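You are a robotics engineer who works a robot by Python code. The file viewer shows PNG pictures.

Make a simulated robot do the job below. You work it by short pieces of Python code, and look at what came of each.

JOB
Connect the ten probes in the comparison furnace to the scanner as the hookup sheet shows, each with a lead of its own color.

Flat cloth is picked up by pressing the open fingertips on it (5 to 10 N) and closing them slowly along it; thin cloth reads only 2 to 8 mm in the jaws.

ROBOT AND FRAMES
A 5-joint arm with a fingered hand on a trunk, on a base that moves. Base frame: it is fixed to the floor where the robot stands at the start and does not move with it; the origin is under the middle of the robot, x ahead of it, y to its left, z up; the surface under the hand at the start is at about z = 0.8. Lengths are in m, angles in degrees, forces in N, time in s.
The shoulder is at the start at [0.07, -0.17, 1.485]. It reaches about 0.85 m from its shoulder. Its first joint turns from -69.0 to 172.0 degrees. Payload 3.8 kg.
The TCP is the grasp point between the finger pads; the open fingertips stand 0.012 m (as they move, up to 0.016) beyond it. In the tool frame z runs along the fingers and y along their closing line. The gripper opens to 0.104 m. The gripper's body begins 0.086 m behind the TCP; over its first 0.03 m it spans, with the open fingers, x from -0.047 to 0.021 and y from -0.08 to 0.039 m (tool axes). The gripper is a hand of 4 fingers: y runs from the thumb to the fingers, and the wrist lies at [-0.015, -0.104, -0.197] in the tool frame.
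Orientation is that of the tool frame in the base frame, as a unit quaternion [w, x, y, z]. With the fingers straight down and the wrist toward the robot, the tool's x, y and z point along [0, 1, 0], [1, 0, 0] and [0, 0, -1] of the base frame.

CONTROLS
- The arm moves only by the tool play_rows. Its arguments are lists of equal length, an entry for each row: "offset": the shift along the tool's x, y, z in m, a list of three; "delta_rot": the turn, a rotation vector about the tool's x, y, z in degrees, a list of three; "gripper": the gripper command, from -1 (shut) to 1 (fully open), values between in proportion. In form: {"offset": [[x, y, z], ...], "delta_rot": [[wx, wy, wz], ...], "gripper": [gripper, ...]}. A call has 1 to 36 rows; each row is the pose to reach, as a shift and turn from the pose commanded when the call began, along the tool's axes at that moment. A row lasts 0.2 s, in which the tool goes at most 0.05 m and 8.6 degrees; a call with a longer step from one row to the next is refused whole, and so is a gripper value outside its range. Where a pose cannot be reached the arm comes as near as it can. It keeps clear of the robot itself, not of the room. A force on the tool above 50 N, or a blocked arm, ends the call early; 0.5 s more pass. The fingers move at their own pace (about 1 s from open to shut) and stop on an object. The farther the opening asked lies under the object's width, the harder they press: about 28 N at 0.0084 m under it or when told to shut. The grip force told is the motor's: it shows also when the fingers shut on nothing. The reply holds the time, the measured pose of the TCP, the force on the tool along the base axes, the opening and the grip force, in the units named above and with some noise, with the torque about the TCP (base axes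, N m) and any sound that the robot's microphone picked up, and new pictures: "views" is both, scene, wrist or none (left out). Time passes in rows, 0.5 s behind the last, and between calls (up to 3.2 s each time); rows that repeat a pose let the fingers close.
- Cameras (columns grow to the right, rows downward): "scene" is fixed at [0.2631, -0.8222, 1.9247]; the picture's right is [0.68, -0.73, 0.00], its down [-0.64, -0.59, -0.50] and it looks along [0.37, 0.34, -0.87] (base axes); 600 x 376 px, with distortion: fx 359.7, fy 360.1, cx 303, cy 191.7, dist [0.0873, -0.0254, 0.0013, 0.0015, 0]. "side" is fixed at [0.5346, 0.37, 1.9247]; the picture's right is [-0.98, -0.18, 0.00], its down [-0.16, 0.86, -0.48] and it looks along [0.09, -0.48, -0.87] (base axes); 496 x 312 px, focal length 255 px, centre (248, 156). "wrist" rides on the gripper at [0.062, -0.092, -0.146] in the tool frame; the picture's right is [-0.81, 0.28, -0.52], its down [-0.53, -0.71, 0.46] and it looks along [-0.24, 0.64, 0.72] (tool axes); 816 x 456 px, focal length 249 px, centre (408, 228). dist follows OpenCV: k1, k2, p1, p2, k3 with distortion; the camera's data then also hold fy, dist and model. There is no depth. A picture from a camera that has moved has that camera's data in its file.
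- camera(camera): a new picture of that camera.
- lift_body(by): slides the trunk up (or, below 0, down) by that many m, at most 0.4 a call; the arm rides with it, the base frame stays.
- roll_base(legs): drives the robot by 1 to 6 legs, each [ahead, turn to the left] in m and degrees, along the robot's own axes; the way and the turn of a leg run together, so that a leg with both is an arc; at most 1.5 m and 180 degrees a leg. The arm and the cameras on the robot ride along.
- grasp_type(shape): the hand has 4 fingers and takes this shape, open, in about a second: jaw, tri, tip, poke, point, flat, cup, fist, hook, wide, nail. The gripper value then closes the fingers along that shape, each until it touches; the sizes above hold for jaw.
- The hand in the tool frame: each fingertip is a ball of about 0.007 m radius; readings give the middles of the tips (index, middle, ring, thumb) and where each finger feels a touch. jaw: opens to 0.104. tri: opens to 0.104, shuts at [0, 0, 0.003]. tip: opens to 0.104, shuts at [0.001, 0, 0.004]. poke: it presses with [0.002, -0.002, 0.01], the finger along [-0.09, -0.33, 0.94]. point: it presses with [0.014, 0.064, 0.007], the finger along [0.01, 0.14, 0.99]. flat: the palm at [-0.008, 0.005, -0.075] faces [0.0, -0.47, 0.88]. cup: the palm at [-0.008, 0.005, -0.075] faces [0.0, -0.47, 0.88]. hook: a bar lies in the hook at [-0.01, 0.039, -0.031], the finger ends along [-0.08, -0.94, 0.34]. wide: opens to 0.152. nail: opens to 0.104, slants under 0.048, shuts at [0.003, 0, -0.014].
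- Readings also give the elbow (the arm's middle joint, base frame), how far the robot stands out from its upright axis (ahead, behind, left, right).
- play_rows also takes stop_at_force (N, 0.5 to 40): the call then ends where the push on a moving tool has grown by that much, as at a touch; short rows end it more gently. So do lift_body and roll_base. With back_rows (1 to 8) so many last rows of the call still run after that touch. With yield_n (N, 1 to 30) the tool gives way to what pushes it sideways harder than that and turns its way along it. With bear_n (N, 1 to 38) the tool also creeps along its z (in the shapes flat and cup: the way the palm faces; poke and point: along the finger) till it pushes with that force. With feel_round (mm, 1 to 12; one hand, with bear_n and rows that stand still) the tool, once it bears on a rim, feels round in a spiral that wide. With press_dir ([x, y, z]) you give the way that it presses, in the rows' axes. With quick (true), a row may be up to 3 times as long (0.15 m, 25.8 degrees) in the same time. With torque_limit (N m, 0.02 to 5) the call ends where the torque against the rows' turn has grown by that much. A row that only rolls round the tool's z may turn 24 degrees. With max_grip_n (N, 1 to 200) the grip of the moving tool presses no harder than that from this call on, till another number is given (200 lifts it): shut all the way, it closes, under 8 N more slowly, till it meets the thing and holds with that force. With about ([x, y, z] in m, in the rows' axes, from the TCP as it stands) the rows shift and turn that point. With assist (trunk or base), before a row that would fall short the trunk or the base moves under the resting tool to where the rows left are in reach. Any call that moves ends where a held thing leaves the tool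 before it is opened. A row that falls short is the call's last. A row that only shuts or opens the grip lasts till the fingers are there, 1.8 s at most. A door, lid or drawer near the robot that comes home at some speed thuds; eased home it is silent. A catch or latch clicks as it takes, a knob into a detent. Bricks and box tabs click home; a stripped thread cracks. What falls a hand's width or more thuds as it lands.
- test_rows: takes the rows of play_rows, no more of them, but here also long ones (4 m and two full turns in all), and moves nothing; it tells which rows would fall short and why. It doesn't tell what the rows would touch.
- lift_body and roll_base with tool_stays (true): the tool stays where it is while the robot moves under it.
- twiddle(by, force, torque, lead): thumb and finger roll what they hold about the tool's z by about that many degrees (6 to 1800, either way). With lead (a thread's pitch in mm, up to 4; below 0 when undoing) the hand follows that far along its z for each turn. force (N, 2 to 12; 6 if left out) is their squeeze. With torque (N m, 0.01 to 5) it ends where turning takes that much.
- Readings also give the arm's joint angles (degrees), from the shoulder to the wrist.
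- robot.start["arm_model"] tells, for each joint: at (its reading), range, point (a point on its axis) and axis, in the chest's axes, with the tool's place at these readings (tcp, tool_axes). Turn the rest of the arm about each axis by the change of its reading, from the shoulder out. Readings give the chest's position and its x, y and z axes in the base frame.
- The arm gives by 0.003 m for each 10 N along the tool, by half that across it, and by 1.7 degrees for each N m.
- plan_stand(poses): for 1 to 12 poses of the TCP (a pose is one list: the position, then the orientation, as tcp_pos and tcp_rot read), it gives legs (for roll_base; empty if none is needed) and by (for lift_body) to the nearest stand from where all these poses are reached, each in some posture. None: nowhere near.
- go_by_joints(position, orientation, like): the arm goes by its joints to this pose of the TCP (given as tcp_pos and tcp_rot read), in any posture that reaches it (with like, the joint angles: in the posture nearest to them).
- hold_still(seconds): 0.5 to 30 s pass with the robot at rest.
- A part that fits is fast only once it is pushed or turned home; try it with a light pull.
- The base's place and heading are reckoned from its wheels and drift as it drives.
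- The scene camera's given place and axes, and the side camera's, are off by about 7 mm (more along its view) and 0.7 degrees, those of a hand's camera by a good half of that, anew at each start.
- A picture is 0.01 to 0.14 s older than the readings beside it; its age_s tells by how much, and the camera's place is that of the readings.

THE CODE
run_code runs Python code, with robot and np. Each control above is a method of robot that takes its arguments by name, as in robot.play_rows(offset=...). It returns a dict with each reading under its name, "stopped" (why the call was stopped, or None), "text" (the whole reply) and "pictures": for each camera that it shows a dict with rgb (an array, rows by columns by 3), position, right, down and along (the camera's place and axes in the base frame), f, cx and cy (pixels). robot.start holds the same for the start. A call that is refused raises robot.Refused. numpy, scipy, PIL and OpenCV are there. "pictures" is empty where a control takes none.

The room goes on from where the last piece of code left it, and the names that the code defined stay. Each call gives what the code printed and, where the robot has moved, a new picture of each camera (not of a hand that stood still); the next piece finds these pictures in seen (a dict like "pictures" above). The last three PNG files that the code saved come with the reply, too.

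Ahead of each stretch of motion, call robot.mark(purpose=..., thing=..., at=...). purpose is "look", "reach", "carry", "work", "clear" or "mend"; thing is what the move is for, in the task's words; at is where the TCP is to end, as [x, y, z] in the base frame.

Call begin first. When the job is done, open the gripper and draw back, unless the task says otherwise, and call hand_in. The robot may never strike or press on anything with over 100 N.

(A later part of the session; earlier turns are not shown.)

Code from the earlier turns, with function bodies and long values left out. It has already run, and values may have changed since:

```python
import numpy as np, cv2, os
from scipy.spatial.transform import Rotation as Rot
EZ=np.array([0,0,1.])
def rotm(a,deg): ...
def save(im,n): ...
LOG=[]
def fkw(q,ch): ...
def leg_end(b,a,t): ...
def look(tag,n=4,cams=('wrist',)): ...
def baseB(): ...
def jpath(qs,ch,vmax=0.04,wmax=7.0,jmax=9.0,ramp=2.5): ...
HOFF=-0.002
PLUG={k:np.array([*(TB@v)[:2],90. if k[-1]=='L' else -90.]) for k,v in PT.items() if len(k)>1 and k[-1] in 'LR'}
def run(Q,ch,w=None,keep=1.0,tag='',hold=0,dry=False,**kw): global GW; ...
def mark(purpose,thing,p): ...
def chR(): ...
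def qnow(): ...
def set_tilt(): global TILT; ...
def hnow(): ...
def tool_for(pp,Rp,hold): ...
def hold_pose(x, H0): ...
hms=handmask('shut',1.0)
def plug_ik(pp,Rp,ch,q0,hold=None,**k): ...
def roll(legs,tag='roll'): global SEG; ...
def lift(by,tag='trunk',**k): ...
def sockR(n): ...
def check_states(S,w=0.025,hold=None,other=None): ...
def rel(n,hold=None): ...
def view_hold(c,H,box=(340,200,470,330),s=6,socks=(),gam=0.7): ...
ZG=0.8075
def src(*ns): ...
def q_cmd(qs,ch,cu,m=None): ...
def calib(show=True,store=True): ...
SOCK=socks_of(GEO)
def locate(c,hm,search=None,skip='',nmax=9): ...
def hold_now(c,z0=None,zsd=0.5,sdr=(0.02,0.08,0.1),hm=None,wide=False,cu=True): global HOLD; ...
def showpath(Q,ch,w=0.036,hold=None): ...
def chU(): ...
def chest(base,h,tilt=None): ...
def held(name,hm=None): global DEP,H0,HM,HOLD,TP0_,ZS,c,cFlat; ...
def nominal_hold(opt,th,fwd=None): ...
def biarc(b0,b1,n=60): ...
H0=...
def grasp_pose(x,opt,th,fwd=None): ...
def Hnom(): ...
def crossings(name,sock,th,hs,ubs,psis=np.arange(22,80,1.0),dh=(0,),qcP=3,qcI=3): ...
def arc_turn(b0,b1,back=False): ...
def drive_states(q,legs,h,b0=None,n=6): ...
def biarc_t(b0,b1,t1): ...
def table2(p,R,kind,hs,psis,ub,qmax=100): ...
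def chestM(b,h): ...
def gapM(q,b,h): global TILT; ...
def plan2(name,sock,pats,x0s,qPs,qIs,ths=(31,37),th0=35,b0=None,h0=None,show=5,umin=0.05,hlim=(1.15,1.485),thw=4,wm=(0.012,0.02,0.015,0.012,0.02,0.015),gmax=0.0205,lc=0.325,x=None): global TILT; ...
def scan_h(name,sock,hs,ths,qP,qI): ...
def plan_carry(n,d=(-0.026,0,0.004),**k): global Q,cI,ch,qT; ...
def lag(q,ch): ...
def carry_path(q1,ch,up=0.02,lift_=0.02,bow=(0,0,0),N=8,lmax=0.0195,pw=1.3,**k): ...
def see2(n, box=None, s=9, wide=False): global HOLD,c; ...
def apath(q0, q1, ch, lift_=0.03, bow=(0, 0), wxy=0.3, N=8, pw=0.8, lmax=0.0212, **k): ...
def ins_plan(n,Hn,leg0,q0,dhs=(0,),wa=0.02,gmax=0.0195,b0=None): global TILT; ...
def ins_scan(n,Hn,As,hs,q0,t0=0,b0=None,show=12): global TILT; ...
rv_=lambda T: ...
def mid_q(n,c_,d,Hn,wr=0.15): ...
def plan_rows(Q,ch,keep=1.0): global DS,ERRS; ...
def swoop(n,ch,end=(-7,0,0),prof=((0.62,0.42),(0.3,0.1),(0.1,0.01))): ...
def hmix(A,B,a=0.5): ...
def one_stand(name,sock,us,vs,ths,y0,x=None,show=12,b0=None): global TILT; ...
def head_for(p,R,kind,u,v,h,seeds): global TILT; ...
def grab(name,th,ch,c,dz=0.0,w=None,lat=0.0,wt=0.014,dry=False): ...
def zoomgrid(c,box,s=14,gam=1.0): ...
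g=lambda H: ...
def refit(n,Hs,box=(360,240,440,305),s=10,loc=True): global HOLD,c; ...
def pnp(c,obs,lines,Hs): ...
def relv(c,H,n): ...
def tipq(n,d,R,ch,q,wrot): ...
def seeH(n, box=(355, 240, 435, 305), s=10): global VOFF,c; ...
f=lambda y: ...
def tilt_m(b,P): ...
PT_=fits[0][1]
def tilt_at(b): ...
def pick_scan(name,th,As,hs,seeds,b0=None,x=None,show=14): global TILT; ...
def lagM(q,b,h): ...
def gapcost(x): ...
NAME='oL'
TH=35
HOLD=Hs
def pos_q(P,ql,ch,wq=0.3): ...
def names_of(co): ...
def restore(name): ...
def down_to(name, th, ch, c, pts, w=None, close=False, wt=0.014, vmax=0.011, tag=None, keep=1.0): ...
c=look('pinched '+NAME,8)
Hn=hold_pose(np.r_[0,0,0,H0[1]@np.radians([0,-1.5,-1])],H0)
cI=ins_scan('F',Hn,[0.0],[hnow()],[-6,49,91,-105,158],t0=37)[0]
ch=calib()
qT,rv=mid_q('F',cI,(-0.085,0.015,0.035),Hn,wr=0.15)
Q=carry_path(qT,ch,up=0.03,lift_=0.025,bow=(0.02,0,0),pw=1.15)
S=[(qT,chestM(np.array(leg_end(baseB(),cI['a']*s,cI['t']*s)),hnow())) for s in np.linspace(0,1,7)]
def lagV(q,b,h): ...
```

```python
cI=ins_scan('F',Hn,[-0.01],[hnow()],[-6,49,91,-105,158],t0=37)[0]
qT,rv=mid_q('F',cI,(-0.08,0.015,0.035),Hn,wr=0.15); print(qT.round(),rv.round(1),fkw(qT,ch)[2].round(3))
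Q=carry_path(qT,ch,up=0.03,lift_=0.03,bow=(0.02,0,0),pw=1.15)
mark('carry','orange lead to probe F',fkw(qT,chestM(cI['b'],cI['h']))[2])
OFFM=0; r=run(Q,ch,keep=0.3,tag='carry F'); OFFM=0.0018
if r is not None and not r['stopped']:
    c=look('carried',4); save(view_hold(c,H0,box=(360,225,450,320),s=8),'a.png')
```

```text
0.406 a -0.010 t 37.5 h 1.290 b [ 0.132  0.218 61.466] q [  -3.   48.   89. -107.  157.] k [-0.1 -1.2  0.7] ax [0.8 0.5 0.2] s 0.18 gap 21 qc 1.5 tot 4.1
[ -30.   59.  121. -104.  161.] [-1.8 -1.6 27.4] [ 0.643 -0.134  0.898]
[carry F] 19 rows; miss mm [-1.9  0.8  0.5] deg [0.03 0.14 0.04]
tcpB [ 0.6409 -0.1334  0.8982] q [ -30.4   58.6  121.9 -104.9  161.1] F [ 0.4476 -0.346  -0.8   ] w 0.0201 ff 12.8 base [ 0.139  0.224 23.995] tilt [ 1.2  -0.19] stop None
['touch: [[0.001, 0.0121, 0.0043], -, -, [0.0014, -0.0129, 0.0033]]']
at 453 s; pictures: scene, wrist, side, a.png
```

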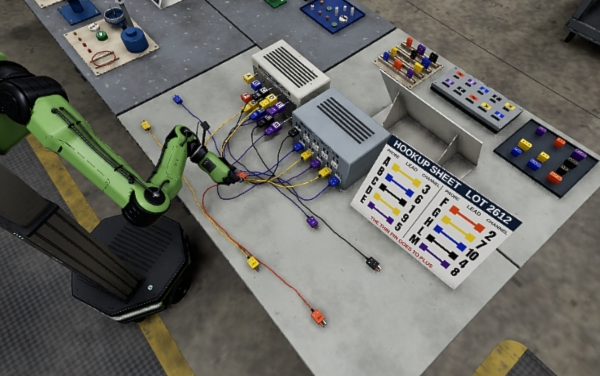

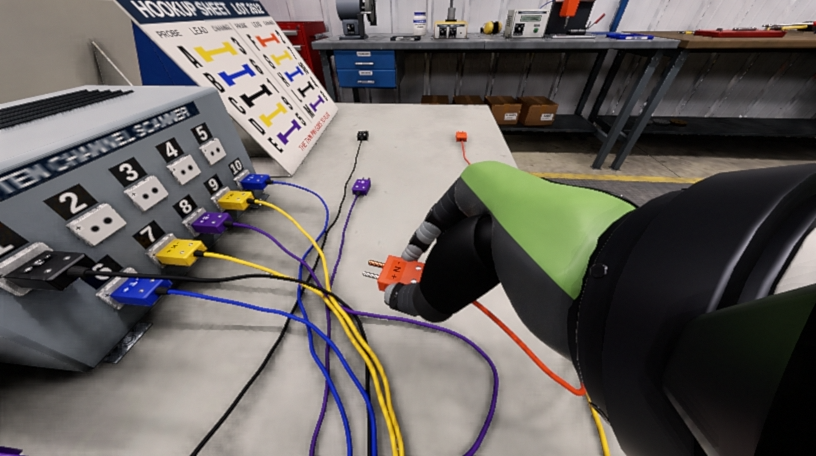

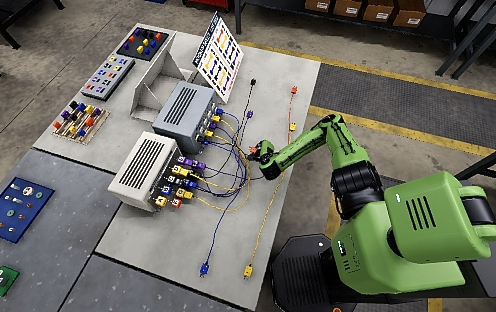

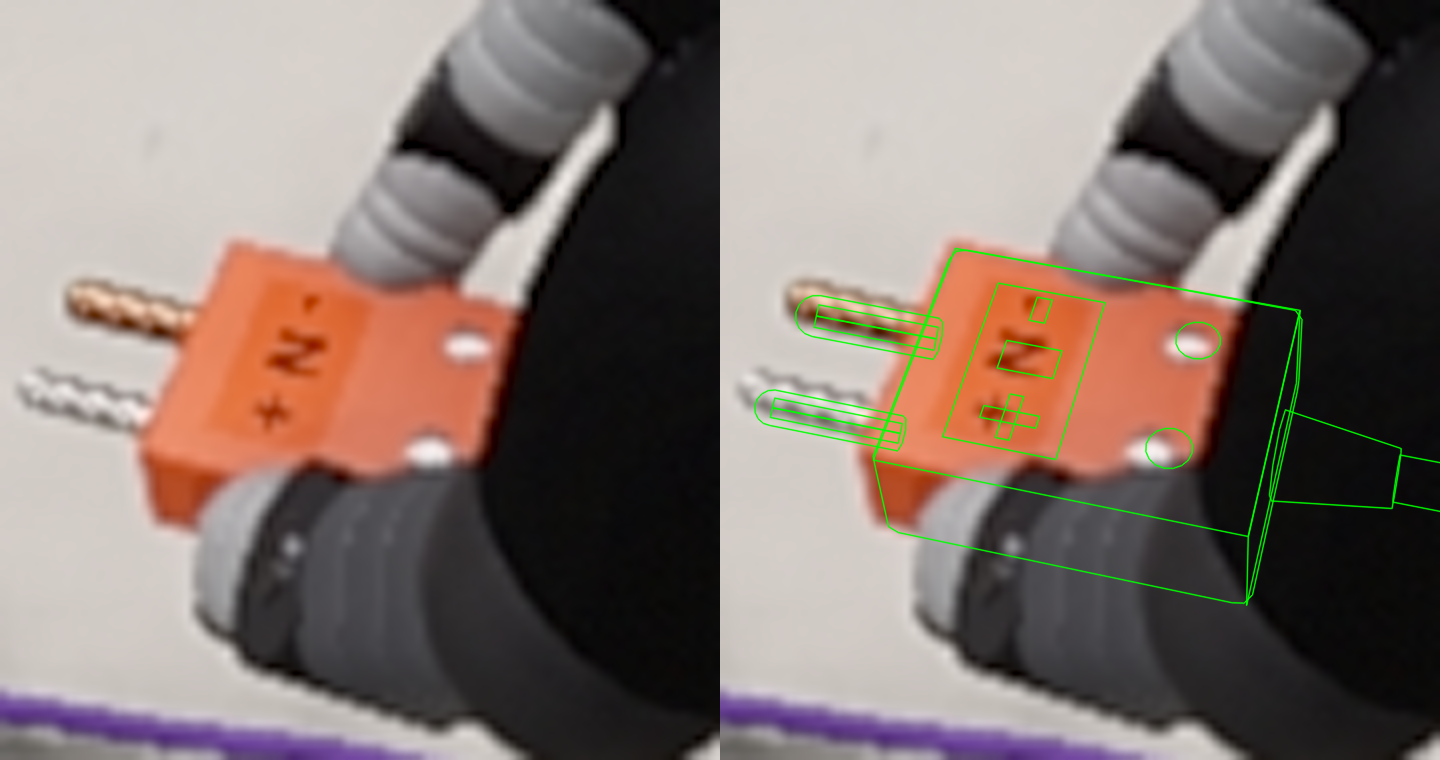

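```python
HOLD=hold_pose(np.r_[H0[1]@[0.001,0,0],H0[1]@np.radians([0,-1.5,-1.5])],H0)
c=look('carried',8); hold_now(c); save(view_hold(c,HOLD,box=(360,225,450,320),s=8),'b.png'); Hgood=HOLD
cI=ins_scan('F',HOLD,[-0.01],[hnow()],[-6,49,91,-105,158],t0=37)[0]
roll([(cI['a'],cI['t'])])
tp=see2('F',box=(290,200,455,330),s=5); set_tilt(); ch=calib()
q,e,rv=plug_ik(SOCK['F']-[0.008,0,0],sockR('F'),ch,cI['q'],HOLD,wrot=(0.012,0.025,0.025)); print('at socket',q.round(),rv.round(1),lag(q,ch))
```

```text
GT in plug [-17.12  -0.76   2.78] z by touch [3.3] turn from flat [ 0.9 -2.9 -1.4] cu [0.03 4.8 ] rms 0.045 tips moved [0.03 0.33 0.83]
0.406 a -0.010 t 37.4 h 1.290 b [ 0.132  0.218 61.431] q [  -3.   48.   89. -108.  155.] k [-0.2 -1.2  0.7] ax [0.8 0.5 0.2] s 0.18 gap 21 qc 1.8 tot 4.4
tcpB [0.7565 0.2096 0.9131] q [ -28.3   59.1  125.7 -110.7  158.8] F [ 0.   0.  -0.3] w 0.0211 ff 12.6 base [ 0.131  0.222 60.595] tilt [ 1.96 -1.12] stop None
located: shift [3.5 8.7 0.6] view [ 0.   0.   0.1 -0.1 -0.1  0. ] px {'A': 0.11, 'F': 0.1, 'B': 0.12, 'G': 0.14}
further along the ray 0.5 touch mid moved [-1.9 -0.7  1. ] GT in plug [-17.7   0.3   3.2] turn from flat [-0.3 -4.4 -0.5]
pin tips from F: mm [-91.91  36.23  65.24] roll,pitch,yaw [-2.9 -4.7 27.7]
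calib dp [ 2.4 -1.9 -2.4] dr [0.1 0.2 0. ] err 24.6 bias [-1.   2.1  7.5 -7.5  1.2]
at socket [  -1.   47.   87. -109.  154.] [-1.2 -0.2 -0.1] 0.026361877569998644
at 456 s; pictures: scene, wrist, side, b.png, a.png
```

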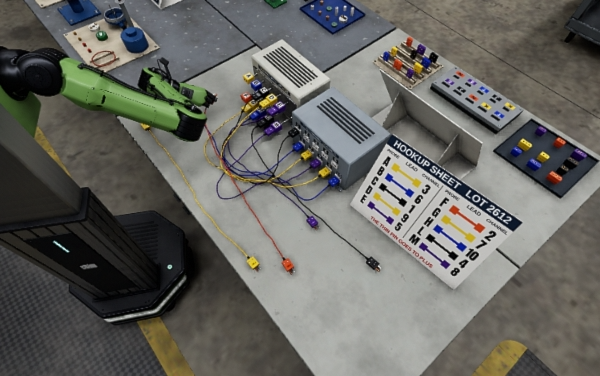

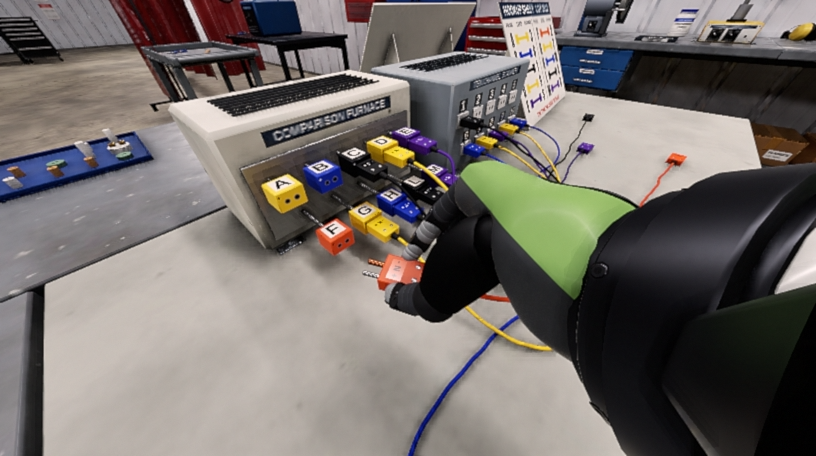

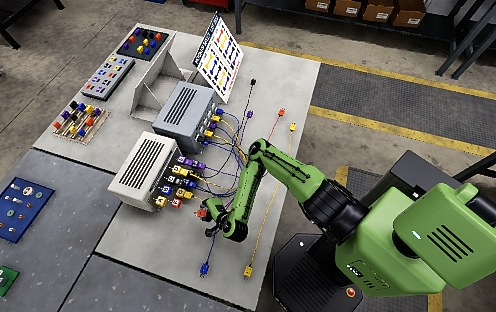

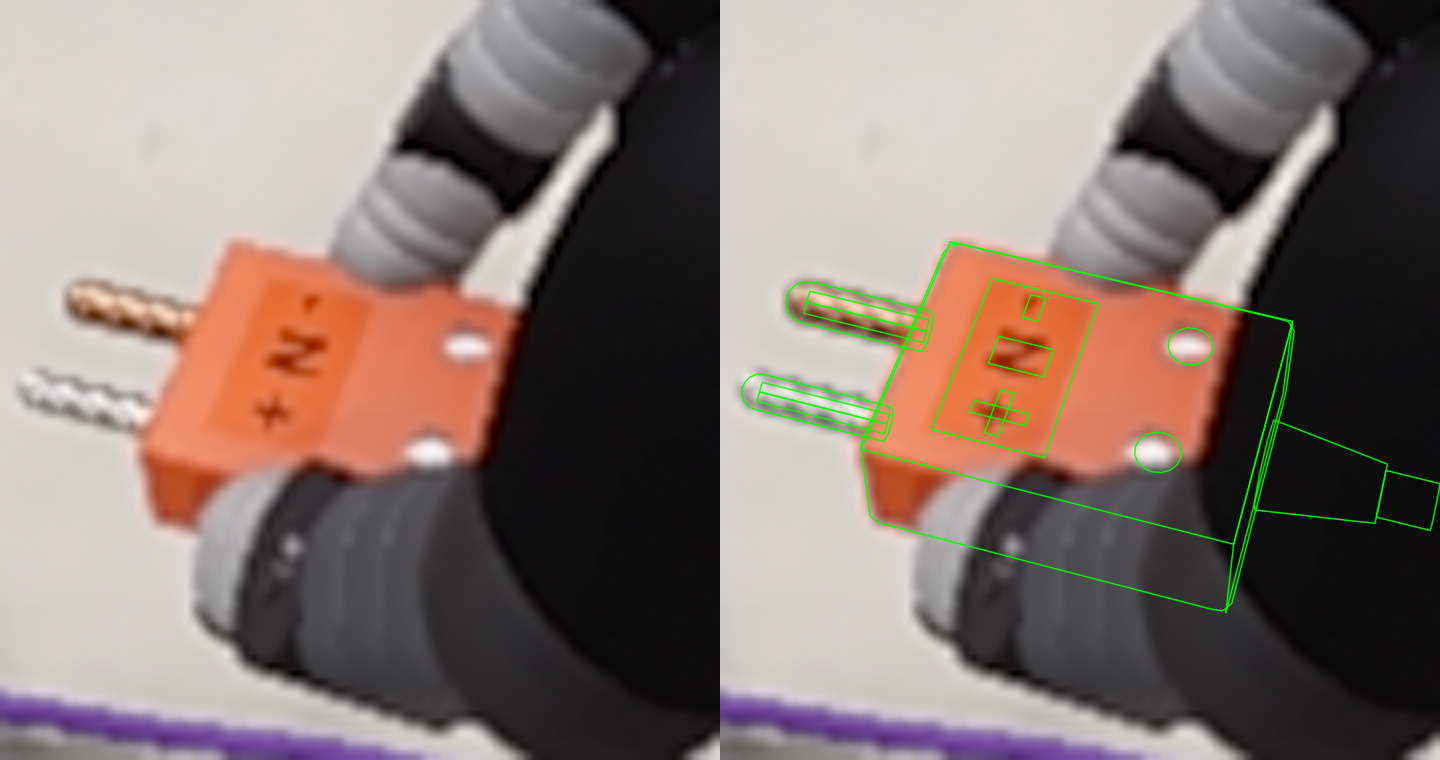

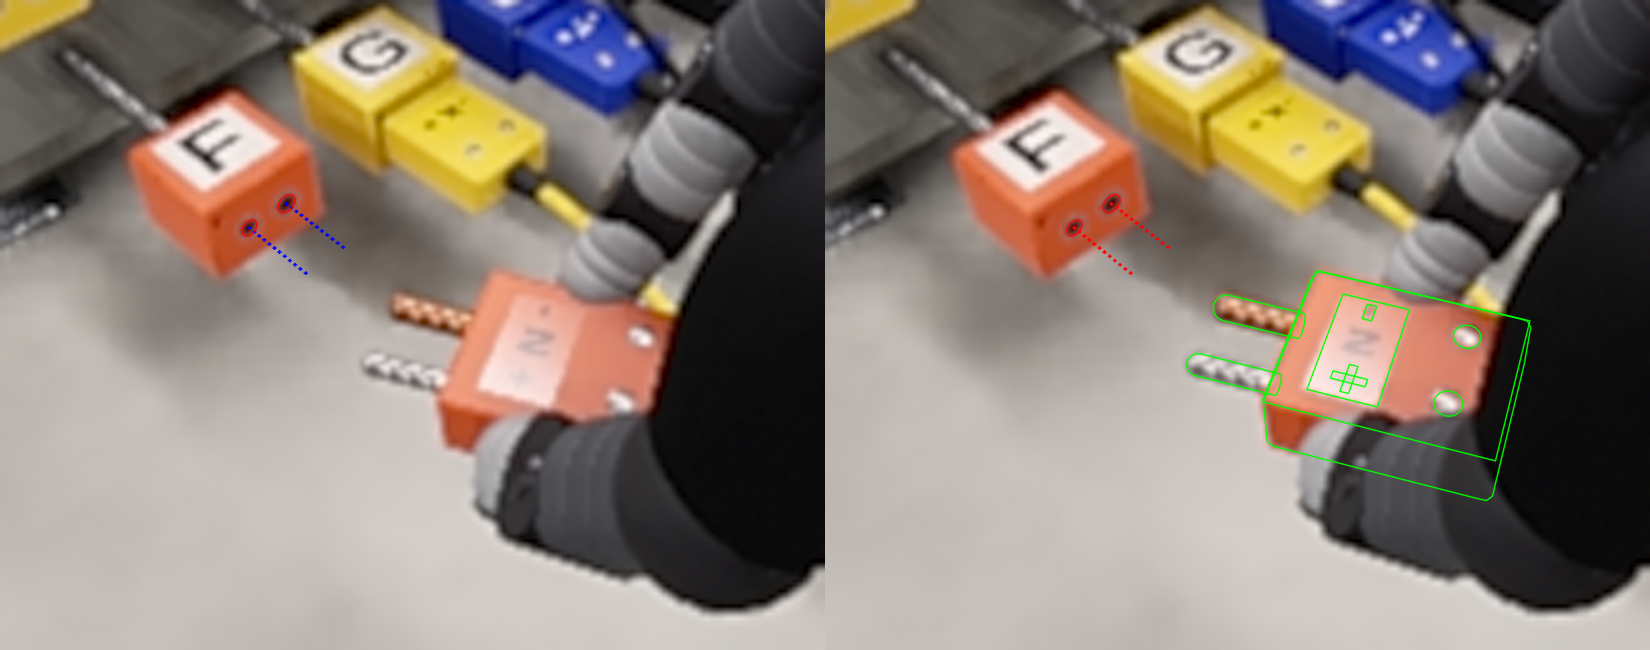

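```python
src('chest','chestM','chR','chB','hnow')
cr=chR(); cm=chestM(baseB(),hnow()); cu=chU(); b=baseB()
print('real-model',((cr[0]-cm[0])*1000).round(1),Rot.from_matrix(cr[1]@cm[1].T).as_rotvec(degrees=True).round(2))
print('cu-model',((cu[0]-[b[0],b[1],hnow()-0.002])*1000).round(1),Rot.from_matrix(cu[1]@rotm(EZ,b[2]).T).as_rotvec(degrees=True).round(2))
seen_=set()
for d in LOG:
    if np.linalg.norm(d['wrist_force'])>3: continue
    b=d['robot x, y, heading']; key=tuple(np.round([b[0]*50,b[1]*50,b[2]/3]))+(round(d['trunk travel left (down, up)'][0],2),)
    if key in seen_: continue
    seen_.add(key); Rb=rotm(EZ,b[2]); A=np.array(d['chest axes']).T; tl=Rot.from_matrix(Rb.T@A).as_rotvec(degrees=True); hh=0.5485-d['trunk travel left (down, up)'][0]+0.003+HOFF
    off=Rb.T@(np.array(d['chest position'])-[b[0],b[1],0])-Rot.from_rotvec(np.radians([tl[0],tl[1],0])).apply([0,0,hh]); print(np.round(b,2),round(hh,3),tl.round(2),(off*1000).round(1))
```

```text
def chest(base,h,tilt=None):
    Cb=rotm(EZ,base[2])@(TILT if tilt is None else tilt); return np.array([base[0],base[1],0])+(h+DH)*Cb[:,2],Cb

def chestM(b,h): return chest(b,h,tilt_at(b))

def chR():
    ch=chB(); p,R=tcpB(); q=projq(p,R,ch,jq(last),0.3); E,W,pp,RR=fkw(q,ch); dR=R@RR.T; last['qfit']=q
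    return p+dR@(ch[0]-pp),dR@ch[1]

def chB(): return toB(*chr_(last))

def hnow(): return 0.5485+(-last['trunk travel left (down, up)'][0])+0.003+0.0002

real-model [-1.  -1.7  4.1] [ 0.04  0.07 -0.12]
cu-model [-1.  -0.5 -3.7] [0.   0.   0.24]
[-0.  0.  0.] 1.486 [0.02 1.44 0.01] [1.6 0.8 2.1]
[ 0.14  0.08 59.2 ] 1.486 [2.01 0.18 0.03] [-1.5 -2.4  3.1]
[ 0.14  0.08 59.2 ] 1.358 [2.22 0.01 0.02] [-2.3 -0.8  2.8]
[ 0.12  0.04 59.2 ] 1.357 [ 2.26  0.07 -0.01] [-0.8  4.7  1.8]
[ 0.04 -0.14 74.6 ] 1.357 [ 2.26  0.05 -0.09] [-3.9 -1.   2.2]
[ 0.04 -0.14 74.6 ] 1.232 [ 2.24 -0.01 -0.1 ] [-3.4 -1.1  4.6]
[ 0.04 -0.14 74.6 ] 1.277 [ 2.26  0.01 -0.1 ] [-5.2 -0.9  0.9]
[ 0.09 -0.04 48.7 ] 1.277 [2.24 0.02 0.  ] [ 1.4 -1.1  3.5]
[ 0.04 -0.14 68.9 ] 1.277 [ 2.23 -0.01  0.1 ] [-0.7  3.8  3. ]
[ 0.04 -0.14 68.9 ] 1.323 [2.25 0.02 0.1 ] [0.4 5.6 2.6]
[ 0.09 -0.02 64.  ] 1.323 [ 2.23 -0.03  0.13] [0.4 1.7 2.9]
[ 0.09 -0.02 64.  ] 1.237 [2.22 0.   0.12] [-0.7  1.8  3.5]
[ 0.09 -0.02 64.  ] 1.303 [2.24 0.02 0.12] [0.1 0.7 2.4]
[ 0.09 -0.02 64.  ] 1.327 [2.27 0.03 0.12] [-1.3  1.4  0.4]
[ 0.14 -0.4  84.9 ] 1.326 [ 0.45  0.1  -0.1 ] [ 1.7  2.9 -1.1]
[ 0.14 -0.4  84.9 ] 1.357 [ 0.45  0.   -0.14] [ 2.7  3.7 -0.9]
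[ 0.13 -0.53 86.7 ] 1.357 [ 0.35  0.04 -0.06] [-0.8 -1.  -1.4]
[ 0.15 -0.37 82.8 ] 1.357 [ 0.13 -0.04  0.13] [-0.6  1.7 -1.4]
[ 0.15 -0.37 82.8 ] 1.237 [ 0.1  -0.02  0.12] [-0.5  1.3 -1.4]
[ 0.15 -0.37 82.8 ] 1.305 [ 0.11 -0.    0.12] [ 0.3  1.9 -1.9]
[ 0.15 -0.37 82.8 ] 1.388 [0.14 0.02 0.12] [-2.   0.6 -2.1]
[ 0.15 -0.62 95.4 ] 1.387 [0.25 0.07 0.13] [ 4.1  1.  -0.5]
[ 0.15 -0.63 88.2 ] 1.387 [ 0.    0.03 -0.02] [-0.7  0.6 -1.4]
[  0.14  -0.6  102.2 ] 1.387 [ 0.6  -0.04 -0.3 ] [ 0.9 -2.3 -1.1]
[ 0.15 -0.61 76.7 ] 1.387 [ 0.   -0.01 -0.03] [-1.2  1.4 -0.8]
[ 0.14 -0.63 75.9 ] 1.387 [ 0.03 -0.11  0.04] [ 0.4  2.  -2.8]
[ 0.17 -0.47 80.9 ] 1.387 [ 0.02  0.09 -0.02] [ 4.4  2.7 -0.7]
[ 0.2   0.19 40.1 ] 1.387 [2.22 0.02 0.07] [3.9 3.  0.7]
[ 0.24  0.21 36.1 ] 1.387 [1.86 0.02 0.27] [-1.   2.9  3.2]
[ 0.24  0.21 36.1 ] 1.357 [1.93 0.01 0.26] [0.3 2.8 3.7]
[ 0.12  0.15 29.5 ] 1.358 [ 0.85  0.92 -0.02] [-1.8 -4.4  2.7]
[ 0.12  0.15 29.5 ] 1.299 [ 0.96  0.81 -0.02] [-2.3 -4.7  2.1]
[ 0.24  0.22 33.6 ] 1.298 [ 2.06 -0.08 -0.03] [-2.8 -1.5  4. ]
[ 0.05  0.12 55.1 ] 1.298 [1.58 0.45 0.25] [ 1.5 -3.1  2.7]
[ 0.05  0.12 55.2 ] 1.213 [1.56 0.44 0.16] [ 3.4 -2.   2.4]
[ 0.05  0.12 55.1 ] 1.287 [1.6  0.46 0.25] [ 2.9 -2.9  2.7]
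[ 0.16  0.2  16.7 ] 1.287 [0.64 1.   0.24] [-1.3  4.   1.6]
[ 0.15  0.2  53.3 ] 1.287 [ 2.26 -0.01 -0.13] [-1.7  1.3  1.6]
at 456 s; pictures: none, as the robot has not moved
```

```python
def chestM(b,h):
    tl=tilt_m(b,PT_); p,R=chest(b,h,Rot.from_rotvec(np.radians(np.r_[tl,0])).as_matrix()); return p+[0,0,-0.0002+0.0039*min(1,abs(tl[0])/2.24+abs(tl[1])/1.44)],R
def lagV(q,b,h):
    Rb=rotm(EZ,b[2]); cu=(np.array([b[0],b[1],h-0.0022])+Rb@[-0.0009,0.0007,-0.0035],Rb@rotm(EZ,0.24)); ch_=chestM(b,h); qc=q_cmd(q,ch_,cu); return (fkw(qc,cu)[2]-fkw(q,ch_)[2])*1000
def lagM(q,b,h): return np.linalg.norm(lagV(q,b,h))/1000
for lab,q_,b_,h_,act in(('D',[-1.7,48.1,103.7,-109.6,134],[0.214,0.257,41.3],1.302,17.5),('y2L',[-22.4,14.1,118.2,-48,54.7],[0.107,0.17,37.5],1.302,14.6),('y1L',[-17.7,45.2,118.6,-61.2,105.4],[0.04,0.137,62.9],1.215,17),('G',[13.4,53.1,73.3,-105.5,144],[0.039,0.134,63.1],1.215,11.6),('oL',[-41.4,42.3,118.3,-23.8,86.4],[0.139,0.224,24],1.29,16),('now',qnow(),baseB(),hnow(),24.6),('F',[-1,47,87,-109,154],baseB(),hnow(),26.4)):
    print(lab,round(lagM(np.array(q_,float),np.array(b_),h_)*1000,1),act)
print(baseB())
o=ins_scan('F',HOLD,np.arange(-0.2,0.11,0.02),[hnow(),hnow()-0.03,hnow()-0.06],[-1,47,87,-109,154],t0=0,show=22)
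```

```text
D 19.4 17.5
y2L 17.3 14.6
y1L 18.7 17
G 9.9 11.6
oL 12.4 16
now 24.4 24.6
F 24.4 26.4
[ 0.1324  0.2219 61.2157]
0.563 a -0.200 t 16.4 h 1.260 b [ 0.062  0.035 77.599] q [  18.   51.   58. -104.  151.] k [-0.8 -1.4  0.5] ax [0.9 0.3 0.4] s 0.17 gap 20 qc 1.5 tot 4.0
0.548 a -0.180 t 14.3 h 1.260 b [ 0.066  0.055 75.473] q [  16.   50.   62. -105.  151.] k [-0.7 -1.4  0.5] ax [0.9 0.3 0.4] s 0.17 gap 21 qc 1.4 tot 4.1
0.564 a -0.200 t 15.5 h 1.230 b [ 0.061  0.036 76.669] q [  19.   52.   62. -108.  148.] k [-0.8 -1.5  0.4] ax [0.9 0.2 0.4] s 0.18 gap 18 qc 2.6 tot 4.4
0.562 a -0.200 t 17.6 h 1.290 b [ 0.064  0.035 78.808] q [ 17.  50.  54. -99. 153.] k [-0.8 -1.3  0.7] ax [0.9 0.3 0.4] s 0.17 gap 22 qc 1.6 tot 4.6
0.533 a -0.160 t 12.2 h 1.260 b [ 0.071  0.075 73.416] q [  15.   50.   66. -106.  150.] k [-0.6 -1.4  0.5] ax [0.9 0.3 0.3] s 0.17 gap 22 qc 1.5 tot 4.6
0.549 a -0.180 t 13.3 h 1.230 b [ 0.065  0.056 74.543] q [  18.   52.   66. -109.  148.] k [-0.7 -1.4  0.4] ax [0.9 0.3 0.4] s 0.18 gap 19 qc 3.0 tot 4.8
0.547 a -0.180 t 15.4 h 1.290 b [ 0.068  0.054 76.665] q [  15.   49.   58. -100.  153.] k [-0.7 -1.3  0.6] ax [0.9 0.3 0.3] s 0.17 gap 23 qc 1.3 tot 4.8
0.34 a 0.080 t -7.2 h 1.290 b [ 0.175  0.289 53.972] q [  -8.   47.   98. -109.  154.] k [-0.  -1.2  0.7] ax [0.8 0.5 0.2] s 0.18 gap 23 qc 2.5 tot 5.2
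0.517 a -0.140 t 10.2 h 1.260 b [ 0.076  0.094 71.42 ] q [  13.   49.   69. -107.  150.] k [-0.6 -1.3  0.5] ax [0.9 0.4 0.3] s 0.17 gap 23 qc 1.8 tot 5.3
0.532 a -0.160 t 13.4 h 1.290 b [ 0.072  0.074 74.603] q [  13.   49.   61. -102.  153.] k [-0.6 -1.3  0.6] ax [0.9 0.4 0.3] s 0.17 gap 24 qc 1.2 tot 5.3
0.356 a 0.060 t -5.7 h 1.290 b [ 0.164  0.273 55.476] q [  -6.   47.   96. -109.  154.] k [-0.1 -1.2  0.7] ax [0.8 0.5 0.2] s 0.18 gap 23 qc 2.4 tot 5.3
0.533 a -0.160 t 11.3 h 1.230 b [ 0.07   0.075 72.478] q [  16.   51.   69. -110.  148.] k [-0.6 -1.4  0.4] ax [0.9 0.3 0.4] s 0.18 gap 20 qc 3.5 tot 5.5
0.372 a 0.040 t -4.2 h 1.290 b [ 0.153  0.256 57.012] q [  -4.   47.   93. -109.  153.] k [-0.1 -1.2  0.7] ax [0.8 0.5 0.2] s 0.18 gap 24 qc 2.2 tot 5.5
0.388 a 0.020 t -2.6 h 1.290 b [ 0.142  0.239 58.583] q [  -2.   47.   90. -108.  153.] k [-0.1 -1.2  0.7] ax [0.8 0.5 0.2] s 0.18 gap 25 qc 2.0 tot 5.7
0.516 a -0.140 t 11.4 h 1.290 b [ 0.078  0.093 72.613] q [  12.   48.   65. -103.  153.] k [-0.6 -1.3  0.6] ax [0.9 0.4 0.3] s 0.17 gap 25 qc 1.0 tot 5.8
0.404 a -0.000 t -1.0 h 1.290 b [ 0.132  0.222 60.188] q [  -1.   47.   87. -108.  153.] k [-0.2 -1.2  0.7] ax [0.8 0.5 0.2] s 0.18 gap 25 qc 1.8 tot 5.9
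0.501 a -0.120 t 8.3 h 1.260 b [ 0.082  0.113 69.481] q [  12.   49.   73. -108.  150.] k [-0.5 -1.3  0.5] ax [0.9 0.4 0.3] s 0.17 gap 23 qc 2.1 tot 6.0
0.518 a -0.140 t 9.3 h 1.230 b [ 0.075  0.094 70.469] q [  15.   51.   73. -111.  148.] k [-0.6 -1.4  0.4] ax [0.9 0.3 0.4] s 0.18 gap 20 qc 4.1 tot 6.3
0.42 a -0.020 t 0.6 h 1.290 b [ 0.123  0.204 61.831] q [   1.   47.   85. -107.  153.] k [ 0.2  1.2 -0.7] ax [-0.8 -0.5 -0.2] s 0.17 gap 26 qc 1.5 tot 6.3
0.5 a -0.120 t 9.5 h 1.290 b [ 0.084  0.112 70.687] q [  10.   48.   69. -104.  153.] k [-0.5 -1.3  0.6] ax [0.9 0.4 0.3] s 0.17 gap 26 qc 0.9 tot 6.4
0.485 a -0.100 t 6.4 h 1.260 b [ 0.089  0.132 67.593] q [  10.   49.   76. -109.  150.] k [ 0.4  1.3 -0.5] ax [-0.9 -0.4 -0.3] s 0.17 gap 24 qc 2.5 tot 6.5
0.437 a -0.040 t 2.3 h 1.290 b [ 0.114  0.186 63.512] q [   3.   47.   82. -107.  153.] k [ 0.3  1.2 -0.7] ax [-0.9 -0.5 -0.2] s 0.17 gap 26 qc 1.3 tot 6.7
at 456 s; pictures: none, as the robot has not moved
```

```python
PLUG['y3L']=np.array([0.518,0.352,90.])
SP=[[40,-7,22,95,-40,72],[60,-20,50,123,-60,109],[30,-10,5,110,-45,50],[75,-10,50,115,-70,115]]; SI=[[65,10,52,75,-104,148]]
for u,v in((0.061,0.036),(0.055,-0.02),(0.04,0.134),(0.03,0.2),(0.06,0.2),(0.06,0.27)):
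    print('hub',u,v,biarc(baseB(),np.array([u,v,78-(v-0.035)*90]))[1])
    for h in(1.21,1.23,1.25,1.27):
        s=f' h {h:.2f}'; L_=[head_for(*tool_for(SOCK['F']-[0.006,0,0],sockR('F'),HOLD),'ins',u,v,h,SI)]
        for nm,so in(('b2L','B'),('y3L','A')):
            L_+=[head_for(*grasp_pose(PLUG[nm],'L',36),'pick',u,v,h,SP),head_for(*tool_for(SOCK[so]-[0.006,0,0],sockR(so),nominal_hold('L',35)),'ins',u,v,h,SI)]
        print(s,' | '.join('     --      ' if x is None else f"{x['b'][2]:3.0f}({x['qc']:4.1f},{x['gap']*1000:2.0f})  " for x in L_))
```

```text
hub 0.061 0.036 [(np.float64(-0.19983493254574758), np.float64(16.69425415522926))]
 h 1.21  76( 4.2,17)   |  68( 3.2,29)   |  75( 3.6,16)   |      --       |  80( 3.6,16)  
 h 1.23  77( 2.6,18)   |  73( 1.2,26)   |  75( 2.6,17)   |      --       |  80( 2.8,17)  
 h 1.25  77( 1.7,19)   |  79( 0.2,22)   |  76( 2.2,19)   |      --       |  81( 2.7,19)  
 h 1.27  78( 1.6,21)   |      --       |  76( 2.1,20)   |      --       |  81( 2.7,20)  
hub 0.055 -0.02 [(np.float64(-0.25550804565757584), np.float64(21.734254155229266))]
 h 1.21  82( 3.0,17)   |  74( 2.3,27)   |  81( 3.4,17)   |      --       |  87( 4.2,23)  
 h 1.23  83( 2.3,18)   |  78( 0.9,25)   |  82( 3.1,18)   |      --       |  88( 4.3,24)  
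 h 1.25  84( 2.4,20)   |  84( 0.3,21)   |  82( 3.1,20)   |      --       |  88( 4.5,26)  
 h 1.27  85( 2.7,22)   |  89( 0.2,20)   |  83( 3.2,21)   |      --       |  89( 4.8,29)  
hub 0.04 0.134 [(0, np.float64(-20.0)), (np.float64(-0.12756281581969955), np.float64(4.714182498699813)), (0, np.float64(23.160071656529453))]
 h 1.21  67( 1.9,10)   |  24( 0.1, 5)   |  66( 2.7,13)   |      --       |  71( 2.8,15)  
 h 1.23  68( 1.6,11)   |  23( 0.2, 5)   |  67( 2.5,13)   |      --       |  72( 2.7,16)  
 h 1.25  69( 1.6,13)   |  71( 0.2,17)   |  67( 2.5,14)   |      --       |  72( 2.6,18)  
 h 1.27  70( 1.6,16)   |  69( 0.2,20)   |  68( 2.4,15)   |      --       |  73( 2.6,21)  
hub 0.03 0.2 [(0, np.float64(-50.0)), (np.float64(-0.10471300845383189), np.float64(1.7150517894085624)), (0, np.float64(50.2192023658207))]
 h 1.21  61( 1.7,15)   |  65( 0.4,11)   |  60( 2.9,18)   |  42( 0.1,11)   |  65( 2.9,17)  
 h 1.23  62( 1.7,15)   |  65( 0.2,15)   |  61( 2.8,19)   |  41( 0.1, 9)   |  65( 2.8,17)  
 h 1.25  63( 1.6,15)   |  65( 0.2,18)   |  61( 2.7,20)   |  40( 0.1, 8)   |  66( 2.7,18)  
 h 1.27  64( 1.7,16)   |  64( 0.1,21)   |  62( 2.6,20)   |  39( 0.1, 7)   |  67( 2.6,19)  
hub 0.06 0.2 [(0, np.float64(-45.0)), (np.float64(-0.07563487574684152), np.float64(1.2329986075197894)), (0, np.float64(45.70125554770947))]
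 h 1.21  60( 1.9, 6)   |  65( 0.3, 6)   |  59( 2.0, 9)   |  36( 0.1, 3)   |  64( 2.4, 9)  
 h 1.23  61( 1.3, 7)   |  64( 0.2,11)   |  59( 1.9,10)   |  36( 0.1, 3)   |  64( 1.9,11)  
 h 1.25  62( 1.1, 8)   |  63( 0.2,16)   |  60( 1.8,10)   |  36( 0.1, 3)   |  65( 1.8,13)  
 h 1.27  63( 1.1,11)   |  62( 0.1,19)   |  61( 1.8,10)   |  35( 0.1, 3)   |  65( 1.7,15)  
hub 0.06 0.27 [(0, np.float64(60.0)), (np.float64(0.08977813288711531), np.float64(50.36743366402237)), (0, np.float64(-114.73317950879311))]
 h 1.21  53( 1.3, 9)   |  56( 0.5, 9)   |  52( 2.2,13)   |  39( 0.5,18)   |  57( 2.1,10)  
 h 1.23  54( 1.2, 9)   |  57( 0.3,12)   |  53( 2.0,13)   |  39( 0.1,17)   |  57( 1.9,10)  
 h 1.25  55( 1.2, 9)   |  57( 0.2,14)   |  53( 1.9,13)   |  38( 0.1,16)   |  58( 1.9,11)  
 h 1.27  56( 1.2,10)   |  57( 0.2,16)   |  54( 1.9,13)   |  38( 0.0,14)   |  59( 1.8,11)
at 456 s; pictures: none, as the robot has not moved
```

```python
def best_legs(b0,b1,q,n=3,wh=1.5,tries=40,seed=0):
    b0=np.array(b0,float); ch0=chest(b0,hnow()); rp=(rotm(EZ,-b0[2])@(fkw(q,ch0)[2]-[b0[0],b0[1],0]))[:2]; rng=np.random.default_rng(seed); best=None
    def roll_(x):
        b=b0; L=0; pp=b[:2]+rotm(EZ,b[2])[:2,:2]@rp
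        for a,t in x.reshape(-1,2)*[0.01,1]:
            for s in(0.5,1): bb=np.array(leg_end(b,a*s,t*s)); p=bb[:2]+rotm(EZ,bb[2])[:2,:2]@rp; L+=np.linalg.norm(p-pp); pp=p
            b=bb
        return b,L
    from scipy.optimize import minimize
    cost=lambda x:wh*roll_(x)[1]+np.sqrt(x.reshape(-1,2)**2+0.01).sum(0)@[0.02,0.02]
    for i in range(tries):
        s=minimize(cost,rng.uniform(-20,20,2*n),constraints=dict(type='eq',fun=lambda x:(roll_(x)[0]-b1)*[100,100,1]),method='SLSQP',options=dict(maxiter=60))
        if s.success and (best is None or s.fun<best[0]): best=(s.fun,(s.x.reshape(-1,2)*[0.01,1]).round(3).tolist(),roll_(s.x)[1])
    return best
for u,v in((0.065,0.16),(0.055,0.17),(0.07,0.18),(0.06,0.2)):
    for h in(1.24,1.265):
        s=f'{u} {v} h {h:.2f}'; L_=[head_for(*tool_for(SOCK['F']-[0.006,0,0],sockR('F'),HOLD),'ins',u,v,h,SI)]
        for nm,so in(('b2L','B'),('y3L','A')):
            L_+=[head_for(*grasp_pose(PLUG[nm],'L',36),'pick',u,v,h,SP),head_for(*tool_for(SOCK[so]-[0.006,0,0],sockR(so),nominal_hold('L',35)),'ins',u,v,h,SI)]
        print(s,' | '.join('     --      ' if x is None else f"{x['b'][2]:3.0f}({x['qc']:4.1f},{x['gap']*1000:2.0f})  " for x in L_))
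    print('   ',best_legs(baseB(),L_[0]['b'],qnow(),2,tries=8),best_legs(baseB(),L_[0]['b'],qnow(),3,tries=8))
```

```text
0.065 0.16 h 1.24  65( 1.6,17)   |  66( 0.2,18)   |  63( 1.7,12)   |      --       |  68( 2.0,20)  
0.065 0.16 h 1.26  66( 1.0,22)   |  63( 0.2,22)   |  64( 1.6,16)   |  25( 3.3, 6)   |  69( 1.7,21)  
    (np.float64(3.200501677784966), [[-0.093, -37.322], [-0.001, 42.187]], np.float64(0.9485191243328388)) (np.float64(1.7776912874287703), [[0.055, -14.334], [-0.146, 0.034], [0.001, 19.165]], np.float64(0.4675504185041599))
0.055 0.17 h 1.24  64( 1.2,10)   |  67( 0.2,15)   |  63( 2.0,10)   |  24( 3.3, 5)   |  68( 2.0,15)  
0.055 0.17 h 1.26  65( 1.2,14)   |  65( 0.2,19)   |  63( 1.9,11)   |  27( 0.8, 5)   |  68( 1.9,18)  
    (np.float64(4.443421771076207), [[-0.096, -54.791], [-0.001, 58.959]], np.float64(1.3160068173011932)) (np.float64(2.2030191352062722), [[0.099, -17.866], [-0.19, 0.012], [0.0, 22.023]], np.float64(0.5488483661749357))
0.07 0.18 h 1.24  63( 1.6,15)   |  64( 0.2,17)   |  61( 1.6,11)   |  27( 1.7, 5)   |  66( 2.0,21)  
0.07 0.18 h 1.26  64( 1.0,20)   |  61( 0.2,21)   |  62( 1.5,14)   |  30( 0.1, 5)   |  67( 1.5,22)  
    (np.float64(4.326694049890536), [[-0.059, -55.352], [-0.019, 58.203]], np.float64(1.2660272855373904)) (np.float64(1.9918956998981008), [[0.102, -16.277], [-0.175, 0.004], [0.0, 19.124]], np.float64(0.48478856476872195))
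0.06 0.2 h 1.24  61( 1.1, 7)   |  64( 0.2,14)   |  60( 1.9,10)   |  36( 0.1, 3)   |  64( 1.8,12)  
0.06 0.2 h 1.26  62( 1.1,10)   |  62( 0.1,18)   |  60( 1.8,10)   |  35( 0.1, 3)   |  65( 1.8,15)  
    (np.float64(6.579819036454589), [[-0.0, -89.932], [-0.084, 91.099]], np.float64(1.8594199612397027)) (np.float64(2.544259340531788), [[0.163, -21.179], [-0.229, -0.014], [0.0, 22.36]], np.float64(0.5909700273724715))
at 456 s; pictures: none, as the robot has not moved
```

```python
Hgood=hmix(Hgood,HOLD); HOLD=Hgood
cI=ins_scan('F',HOLD,[-0.2],[1.24],[18,51,60,-105,150],t0=16)[0]
S=[(qnow(),chestM(np.array(leg_end(baseB(),cI['a']*s,cI['t']*s)),hnow())) for s in np.linspace(0,1,5)]; print(check_states(S,0.021,HOLD),[fkw(*s)[2].round(3).tolist() for s in S],[round(lagM(qnow(),np.array(leg_end(baseB(),cI['a']*s,cI['t']*s)),hnow())*1000) for s in np.linspace(0,1,5)],lagM(qnow(),cI['b'],1.24))
mark('carry','orange lead to probe F',SOCK['F']-[0.06,0,-0.01])
roll([(cI['a'],cI['t'])])
lift(1.24-hnow())
tp=see2('F',box=(270,170,455,330),s=4); set_tilt(); ch=calib()
q,e,rv=plug_ik(SOCK['F']-[0.008,0,0],sockR('F'),ch,cI['q'],HOLD,wrot=(0.012,0.025,0.025)); print('at socket',q.round(),rv.round(1),lag(q,ch))
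```

```text
0.564 a -0.200 t 16.1 h 1.240 b [ 0.062  0.035 77.28 ] q [  18.   52.   62. -106.  150.] k [-0.8 -1.4  0.5] ax [0.9 0.3 0.4] s 0.18 gap 18 qc 2.0 tot 3.9
gear 0.092 plug G bench 0.100 arm 0.23 [[0.759, 0.219, 0.913], [0.735, 0.219, 0.913], [0.712, 0.216, 0.913], [0.688, 0.212, 0.913], [0.665, 0.206, 0.913]] [24, 24, 24, 24, 24] 0.023273289872589628
tcpB [0.6617 0.208  0.9111] q [ -28.8   59.2  126.1 -110.9  159.2] F [-0.1981 -0.0275  0.3   ] w 0.0209 ff 12.9 base [ 0.063  0.039 77.416] tilt [ 2.18 -0.54] stop None
tcpB [0.6596 0.2059 0.8622] q [ -29.3   59.3  126.2 -110.7  159.6] F [0.2309 1.2437 0.4   ] w 0.0209 ff 12.7 base [ 0.063  0.039 77.416] tilt [ 2.19 -0.49] stop None
located: shift [-0.7  3.   0.4] view [-0.   0.   0.3 -0.2 -0.5  0. ] px {'F': 0.04, 'A': 0.03, 'G': 0.11, 'B': 0.05}
further along the ray 0.66 touch mid moved [-0.7 -0.9  1.4] GT in plug [-17.    0.    3.5] turn from flat [-0.3 -3.6  0.6]
pin tips from F: mm [-199.12   34.97   13.74] roll,pitch,yaw [-2.5 -4.3 45.6]
calib dp [ 6.   1.6 -1.1] dr [-0.1  0.  -0.1] err 22.9 bias [-2.   2.1  7.4 -6.8  2.1]
at socket [  18.   52.   60. -106.  151.] [-0.5 -0.  -0.1] 0.016002929986345386
at 461 s; pictures: scene, wrist, side, a.png
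```

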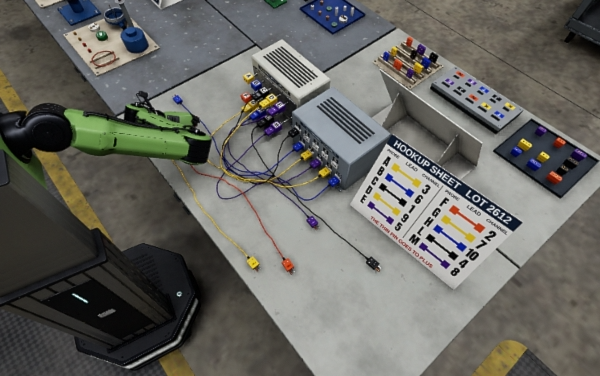

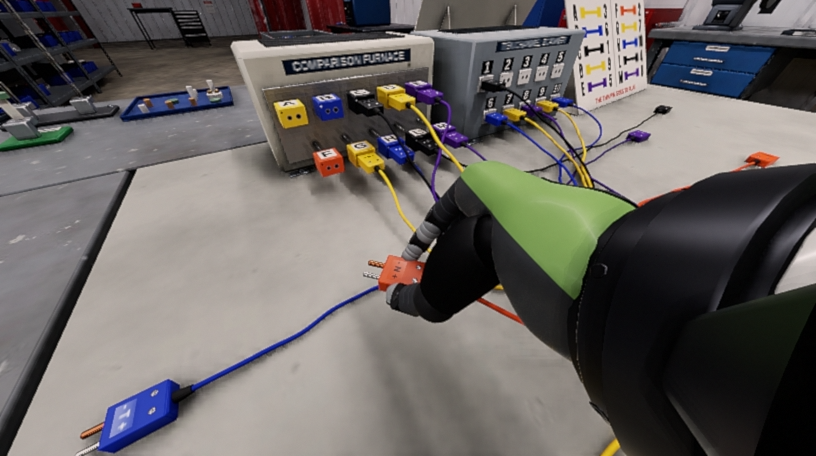

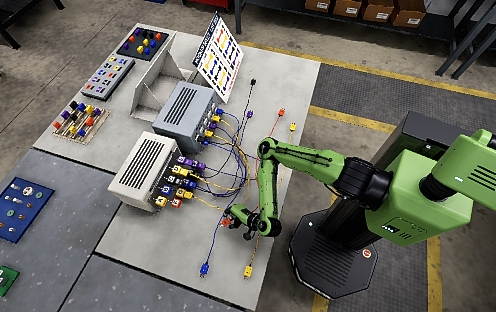

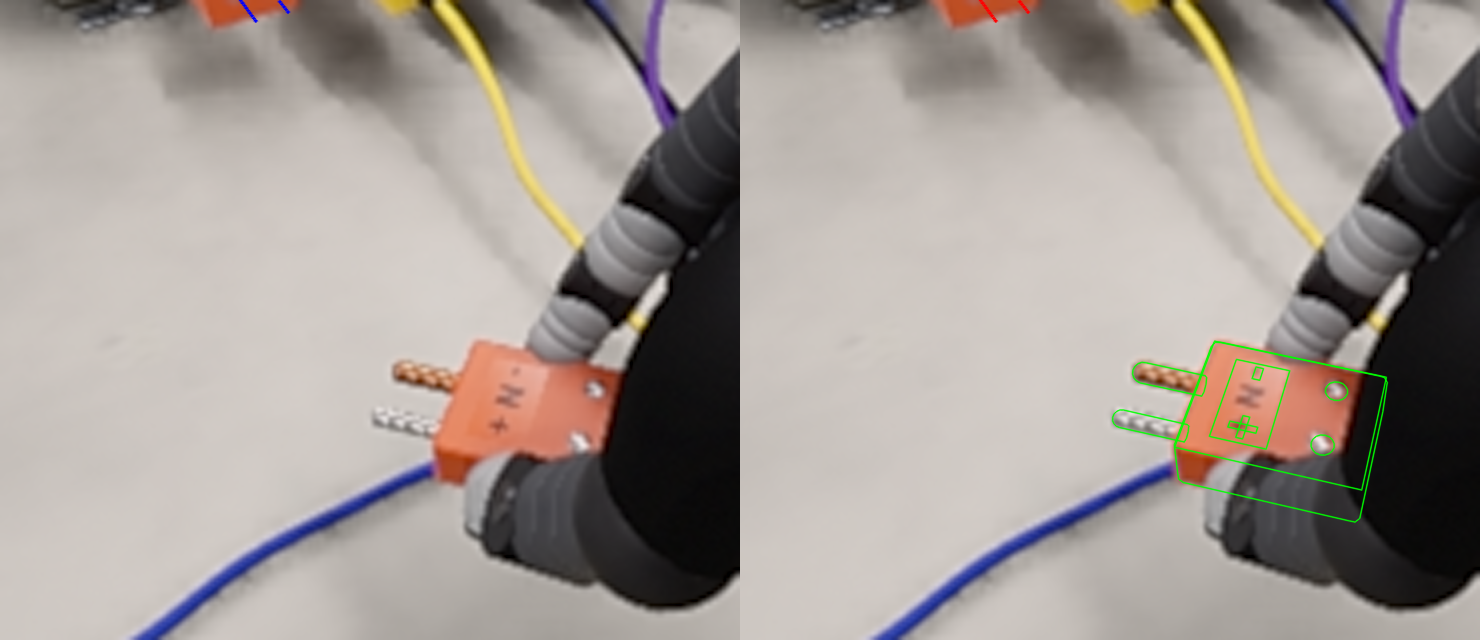

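```python
HOLD=hmix(Hgood,HOLD,0.4); Hgood=HOLD
Q=swoop('F',ch,end=(-14,2,3),prof=((0.8,0.8),(0.6,0.55),(0.4,0.3),(0.22,0.1),(0.09,0.02)))
Q=jpath([qnow()]+list(Q[1::2][:-1])+[Q[-1]],ch,vmax=0.025,wmax=6,jmax=8,ramp=3)
showpath(Q,ch,0.022,HOLD); run(Q,ch,keep=0.3,dry=True); print(ERRS,DS)
```

```text
end [  15.   52.   66. -111.  152.] [-1.9 -0.2 -0.2]
[[0.68, 0.2, 0.86], [0.72, 0.2, 0.86], [0.76, 0.19, 0.85], [0.8, 0.19, 0.85], [0.83, 0.2, 0.85], [0.83, 0.2, 0.85]]
[[-28.0, 59.0, 122.0, -110.0, 160.0], [-13.0, 56.0, 100.0, -111.0, 157.0], [10.0, 52.0, 72.0, -111.0, 153.0]]
12 rows gear 0.006 fl bench 0.038 arm 0.15 max gap 0.016
dry ok 12 (np.float64(0.02616437632022491), np.float64(5.489635369346716))
[23, 22, 20, 18, 16, 15, 15, 15, 16, 15, 15, 15] [np.float64(1.1), np.float64(0.8), np.float64(0.4), np.float64(0.1), np.float64(0.6), np.float64(1.0), np.float64(1.3), np.float64(1.6), np.float64(1.7), np.float64(1.7), np.float64(1.6), np.float64(1.4)]
at 461 s; pictures: scene, wrist, side
```

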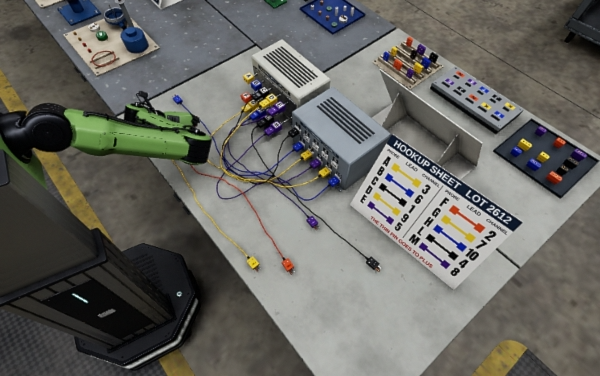

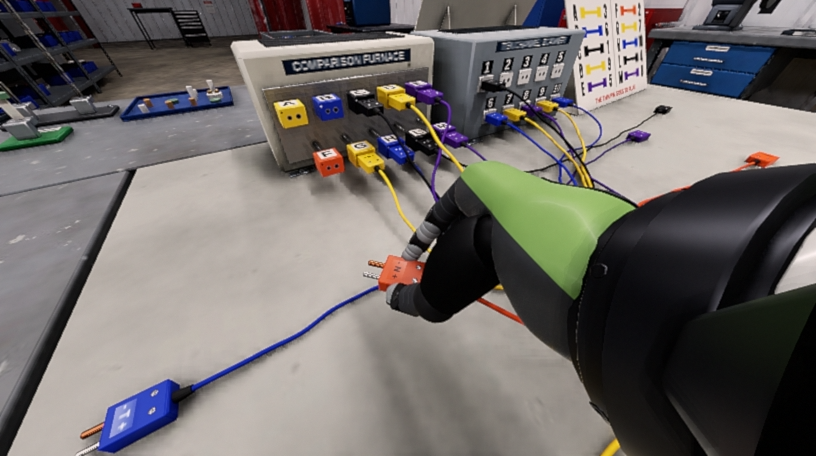

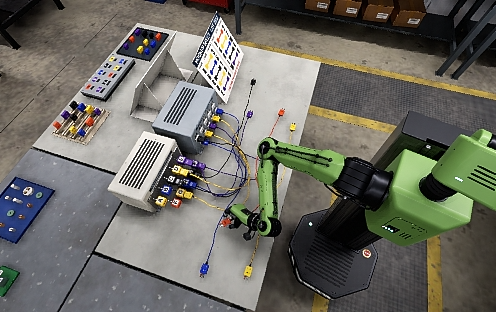

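```python
r=run(Q,ch,keep=0.25,tag='carry F b',hold=1)
tp=see2('F',box=(340,230,440,310),s=8); ch=calib(); rel('F',Hgood); save(zoomgrid(c,(350,245,430,305),s=17,gam=0.8),'b.png')
```

```text
[carry F b] 13 rows; miss mm [1.6 1.6 1.9] deg [0.08 0.06 0.19]
tcpB [0.8345 0.1996 0.8547] q [  15.3   51.6   66.6 -111.2  151.6] F [-0.0091 -1.3153  0.3   ] w 0.0191 ff 12.5 base [ 0.062  0.035 77.849] tilt [ 2.2  -0.47] stop None
['touch: [[0.0004, 0.0136, 0.0049], -, -, [0.0024, -0.0125, 0.0031]]']
located: shift [-0.3 -0.3  0. ] view [-0.2 -0.2 -1.5  1.4 -0.5 -0.2] px {'A': 0.51, 'B': 0.25, 'F': 0.28, 'C': 0.27, 'G': 0.26}
further along the ray 0.91 touch mid moved [-0.8 -0.8  1.2] GT in plug [-17.3   0.6   3.7] turn from flat [ 2.2 -3.6 -2.8]
pin tips from F: mm [-12.95   1.42   2.43] roll,pitch,yaw [ 0.2 -0.1 -2.5]
calib dp [-0.9 -0.6 -2.3] dr [-0.1 -0.1 -0.2] err 13.8 bias [-3.2 -0.1  8.2 -7.7  2.8]
pin tips from F: mm [-12.94   3.42   2.96] roll,pitch,yaw [-1.8 -0.1  0. ]
at 464 s; pictures: scene, wrist, side, a.png, b.png
```

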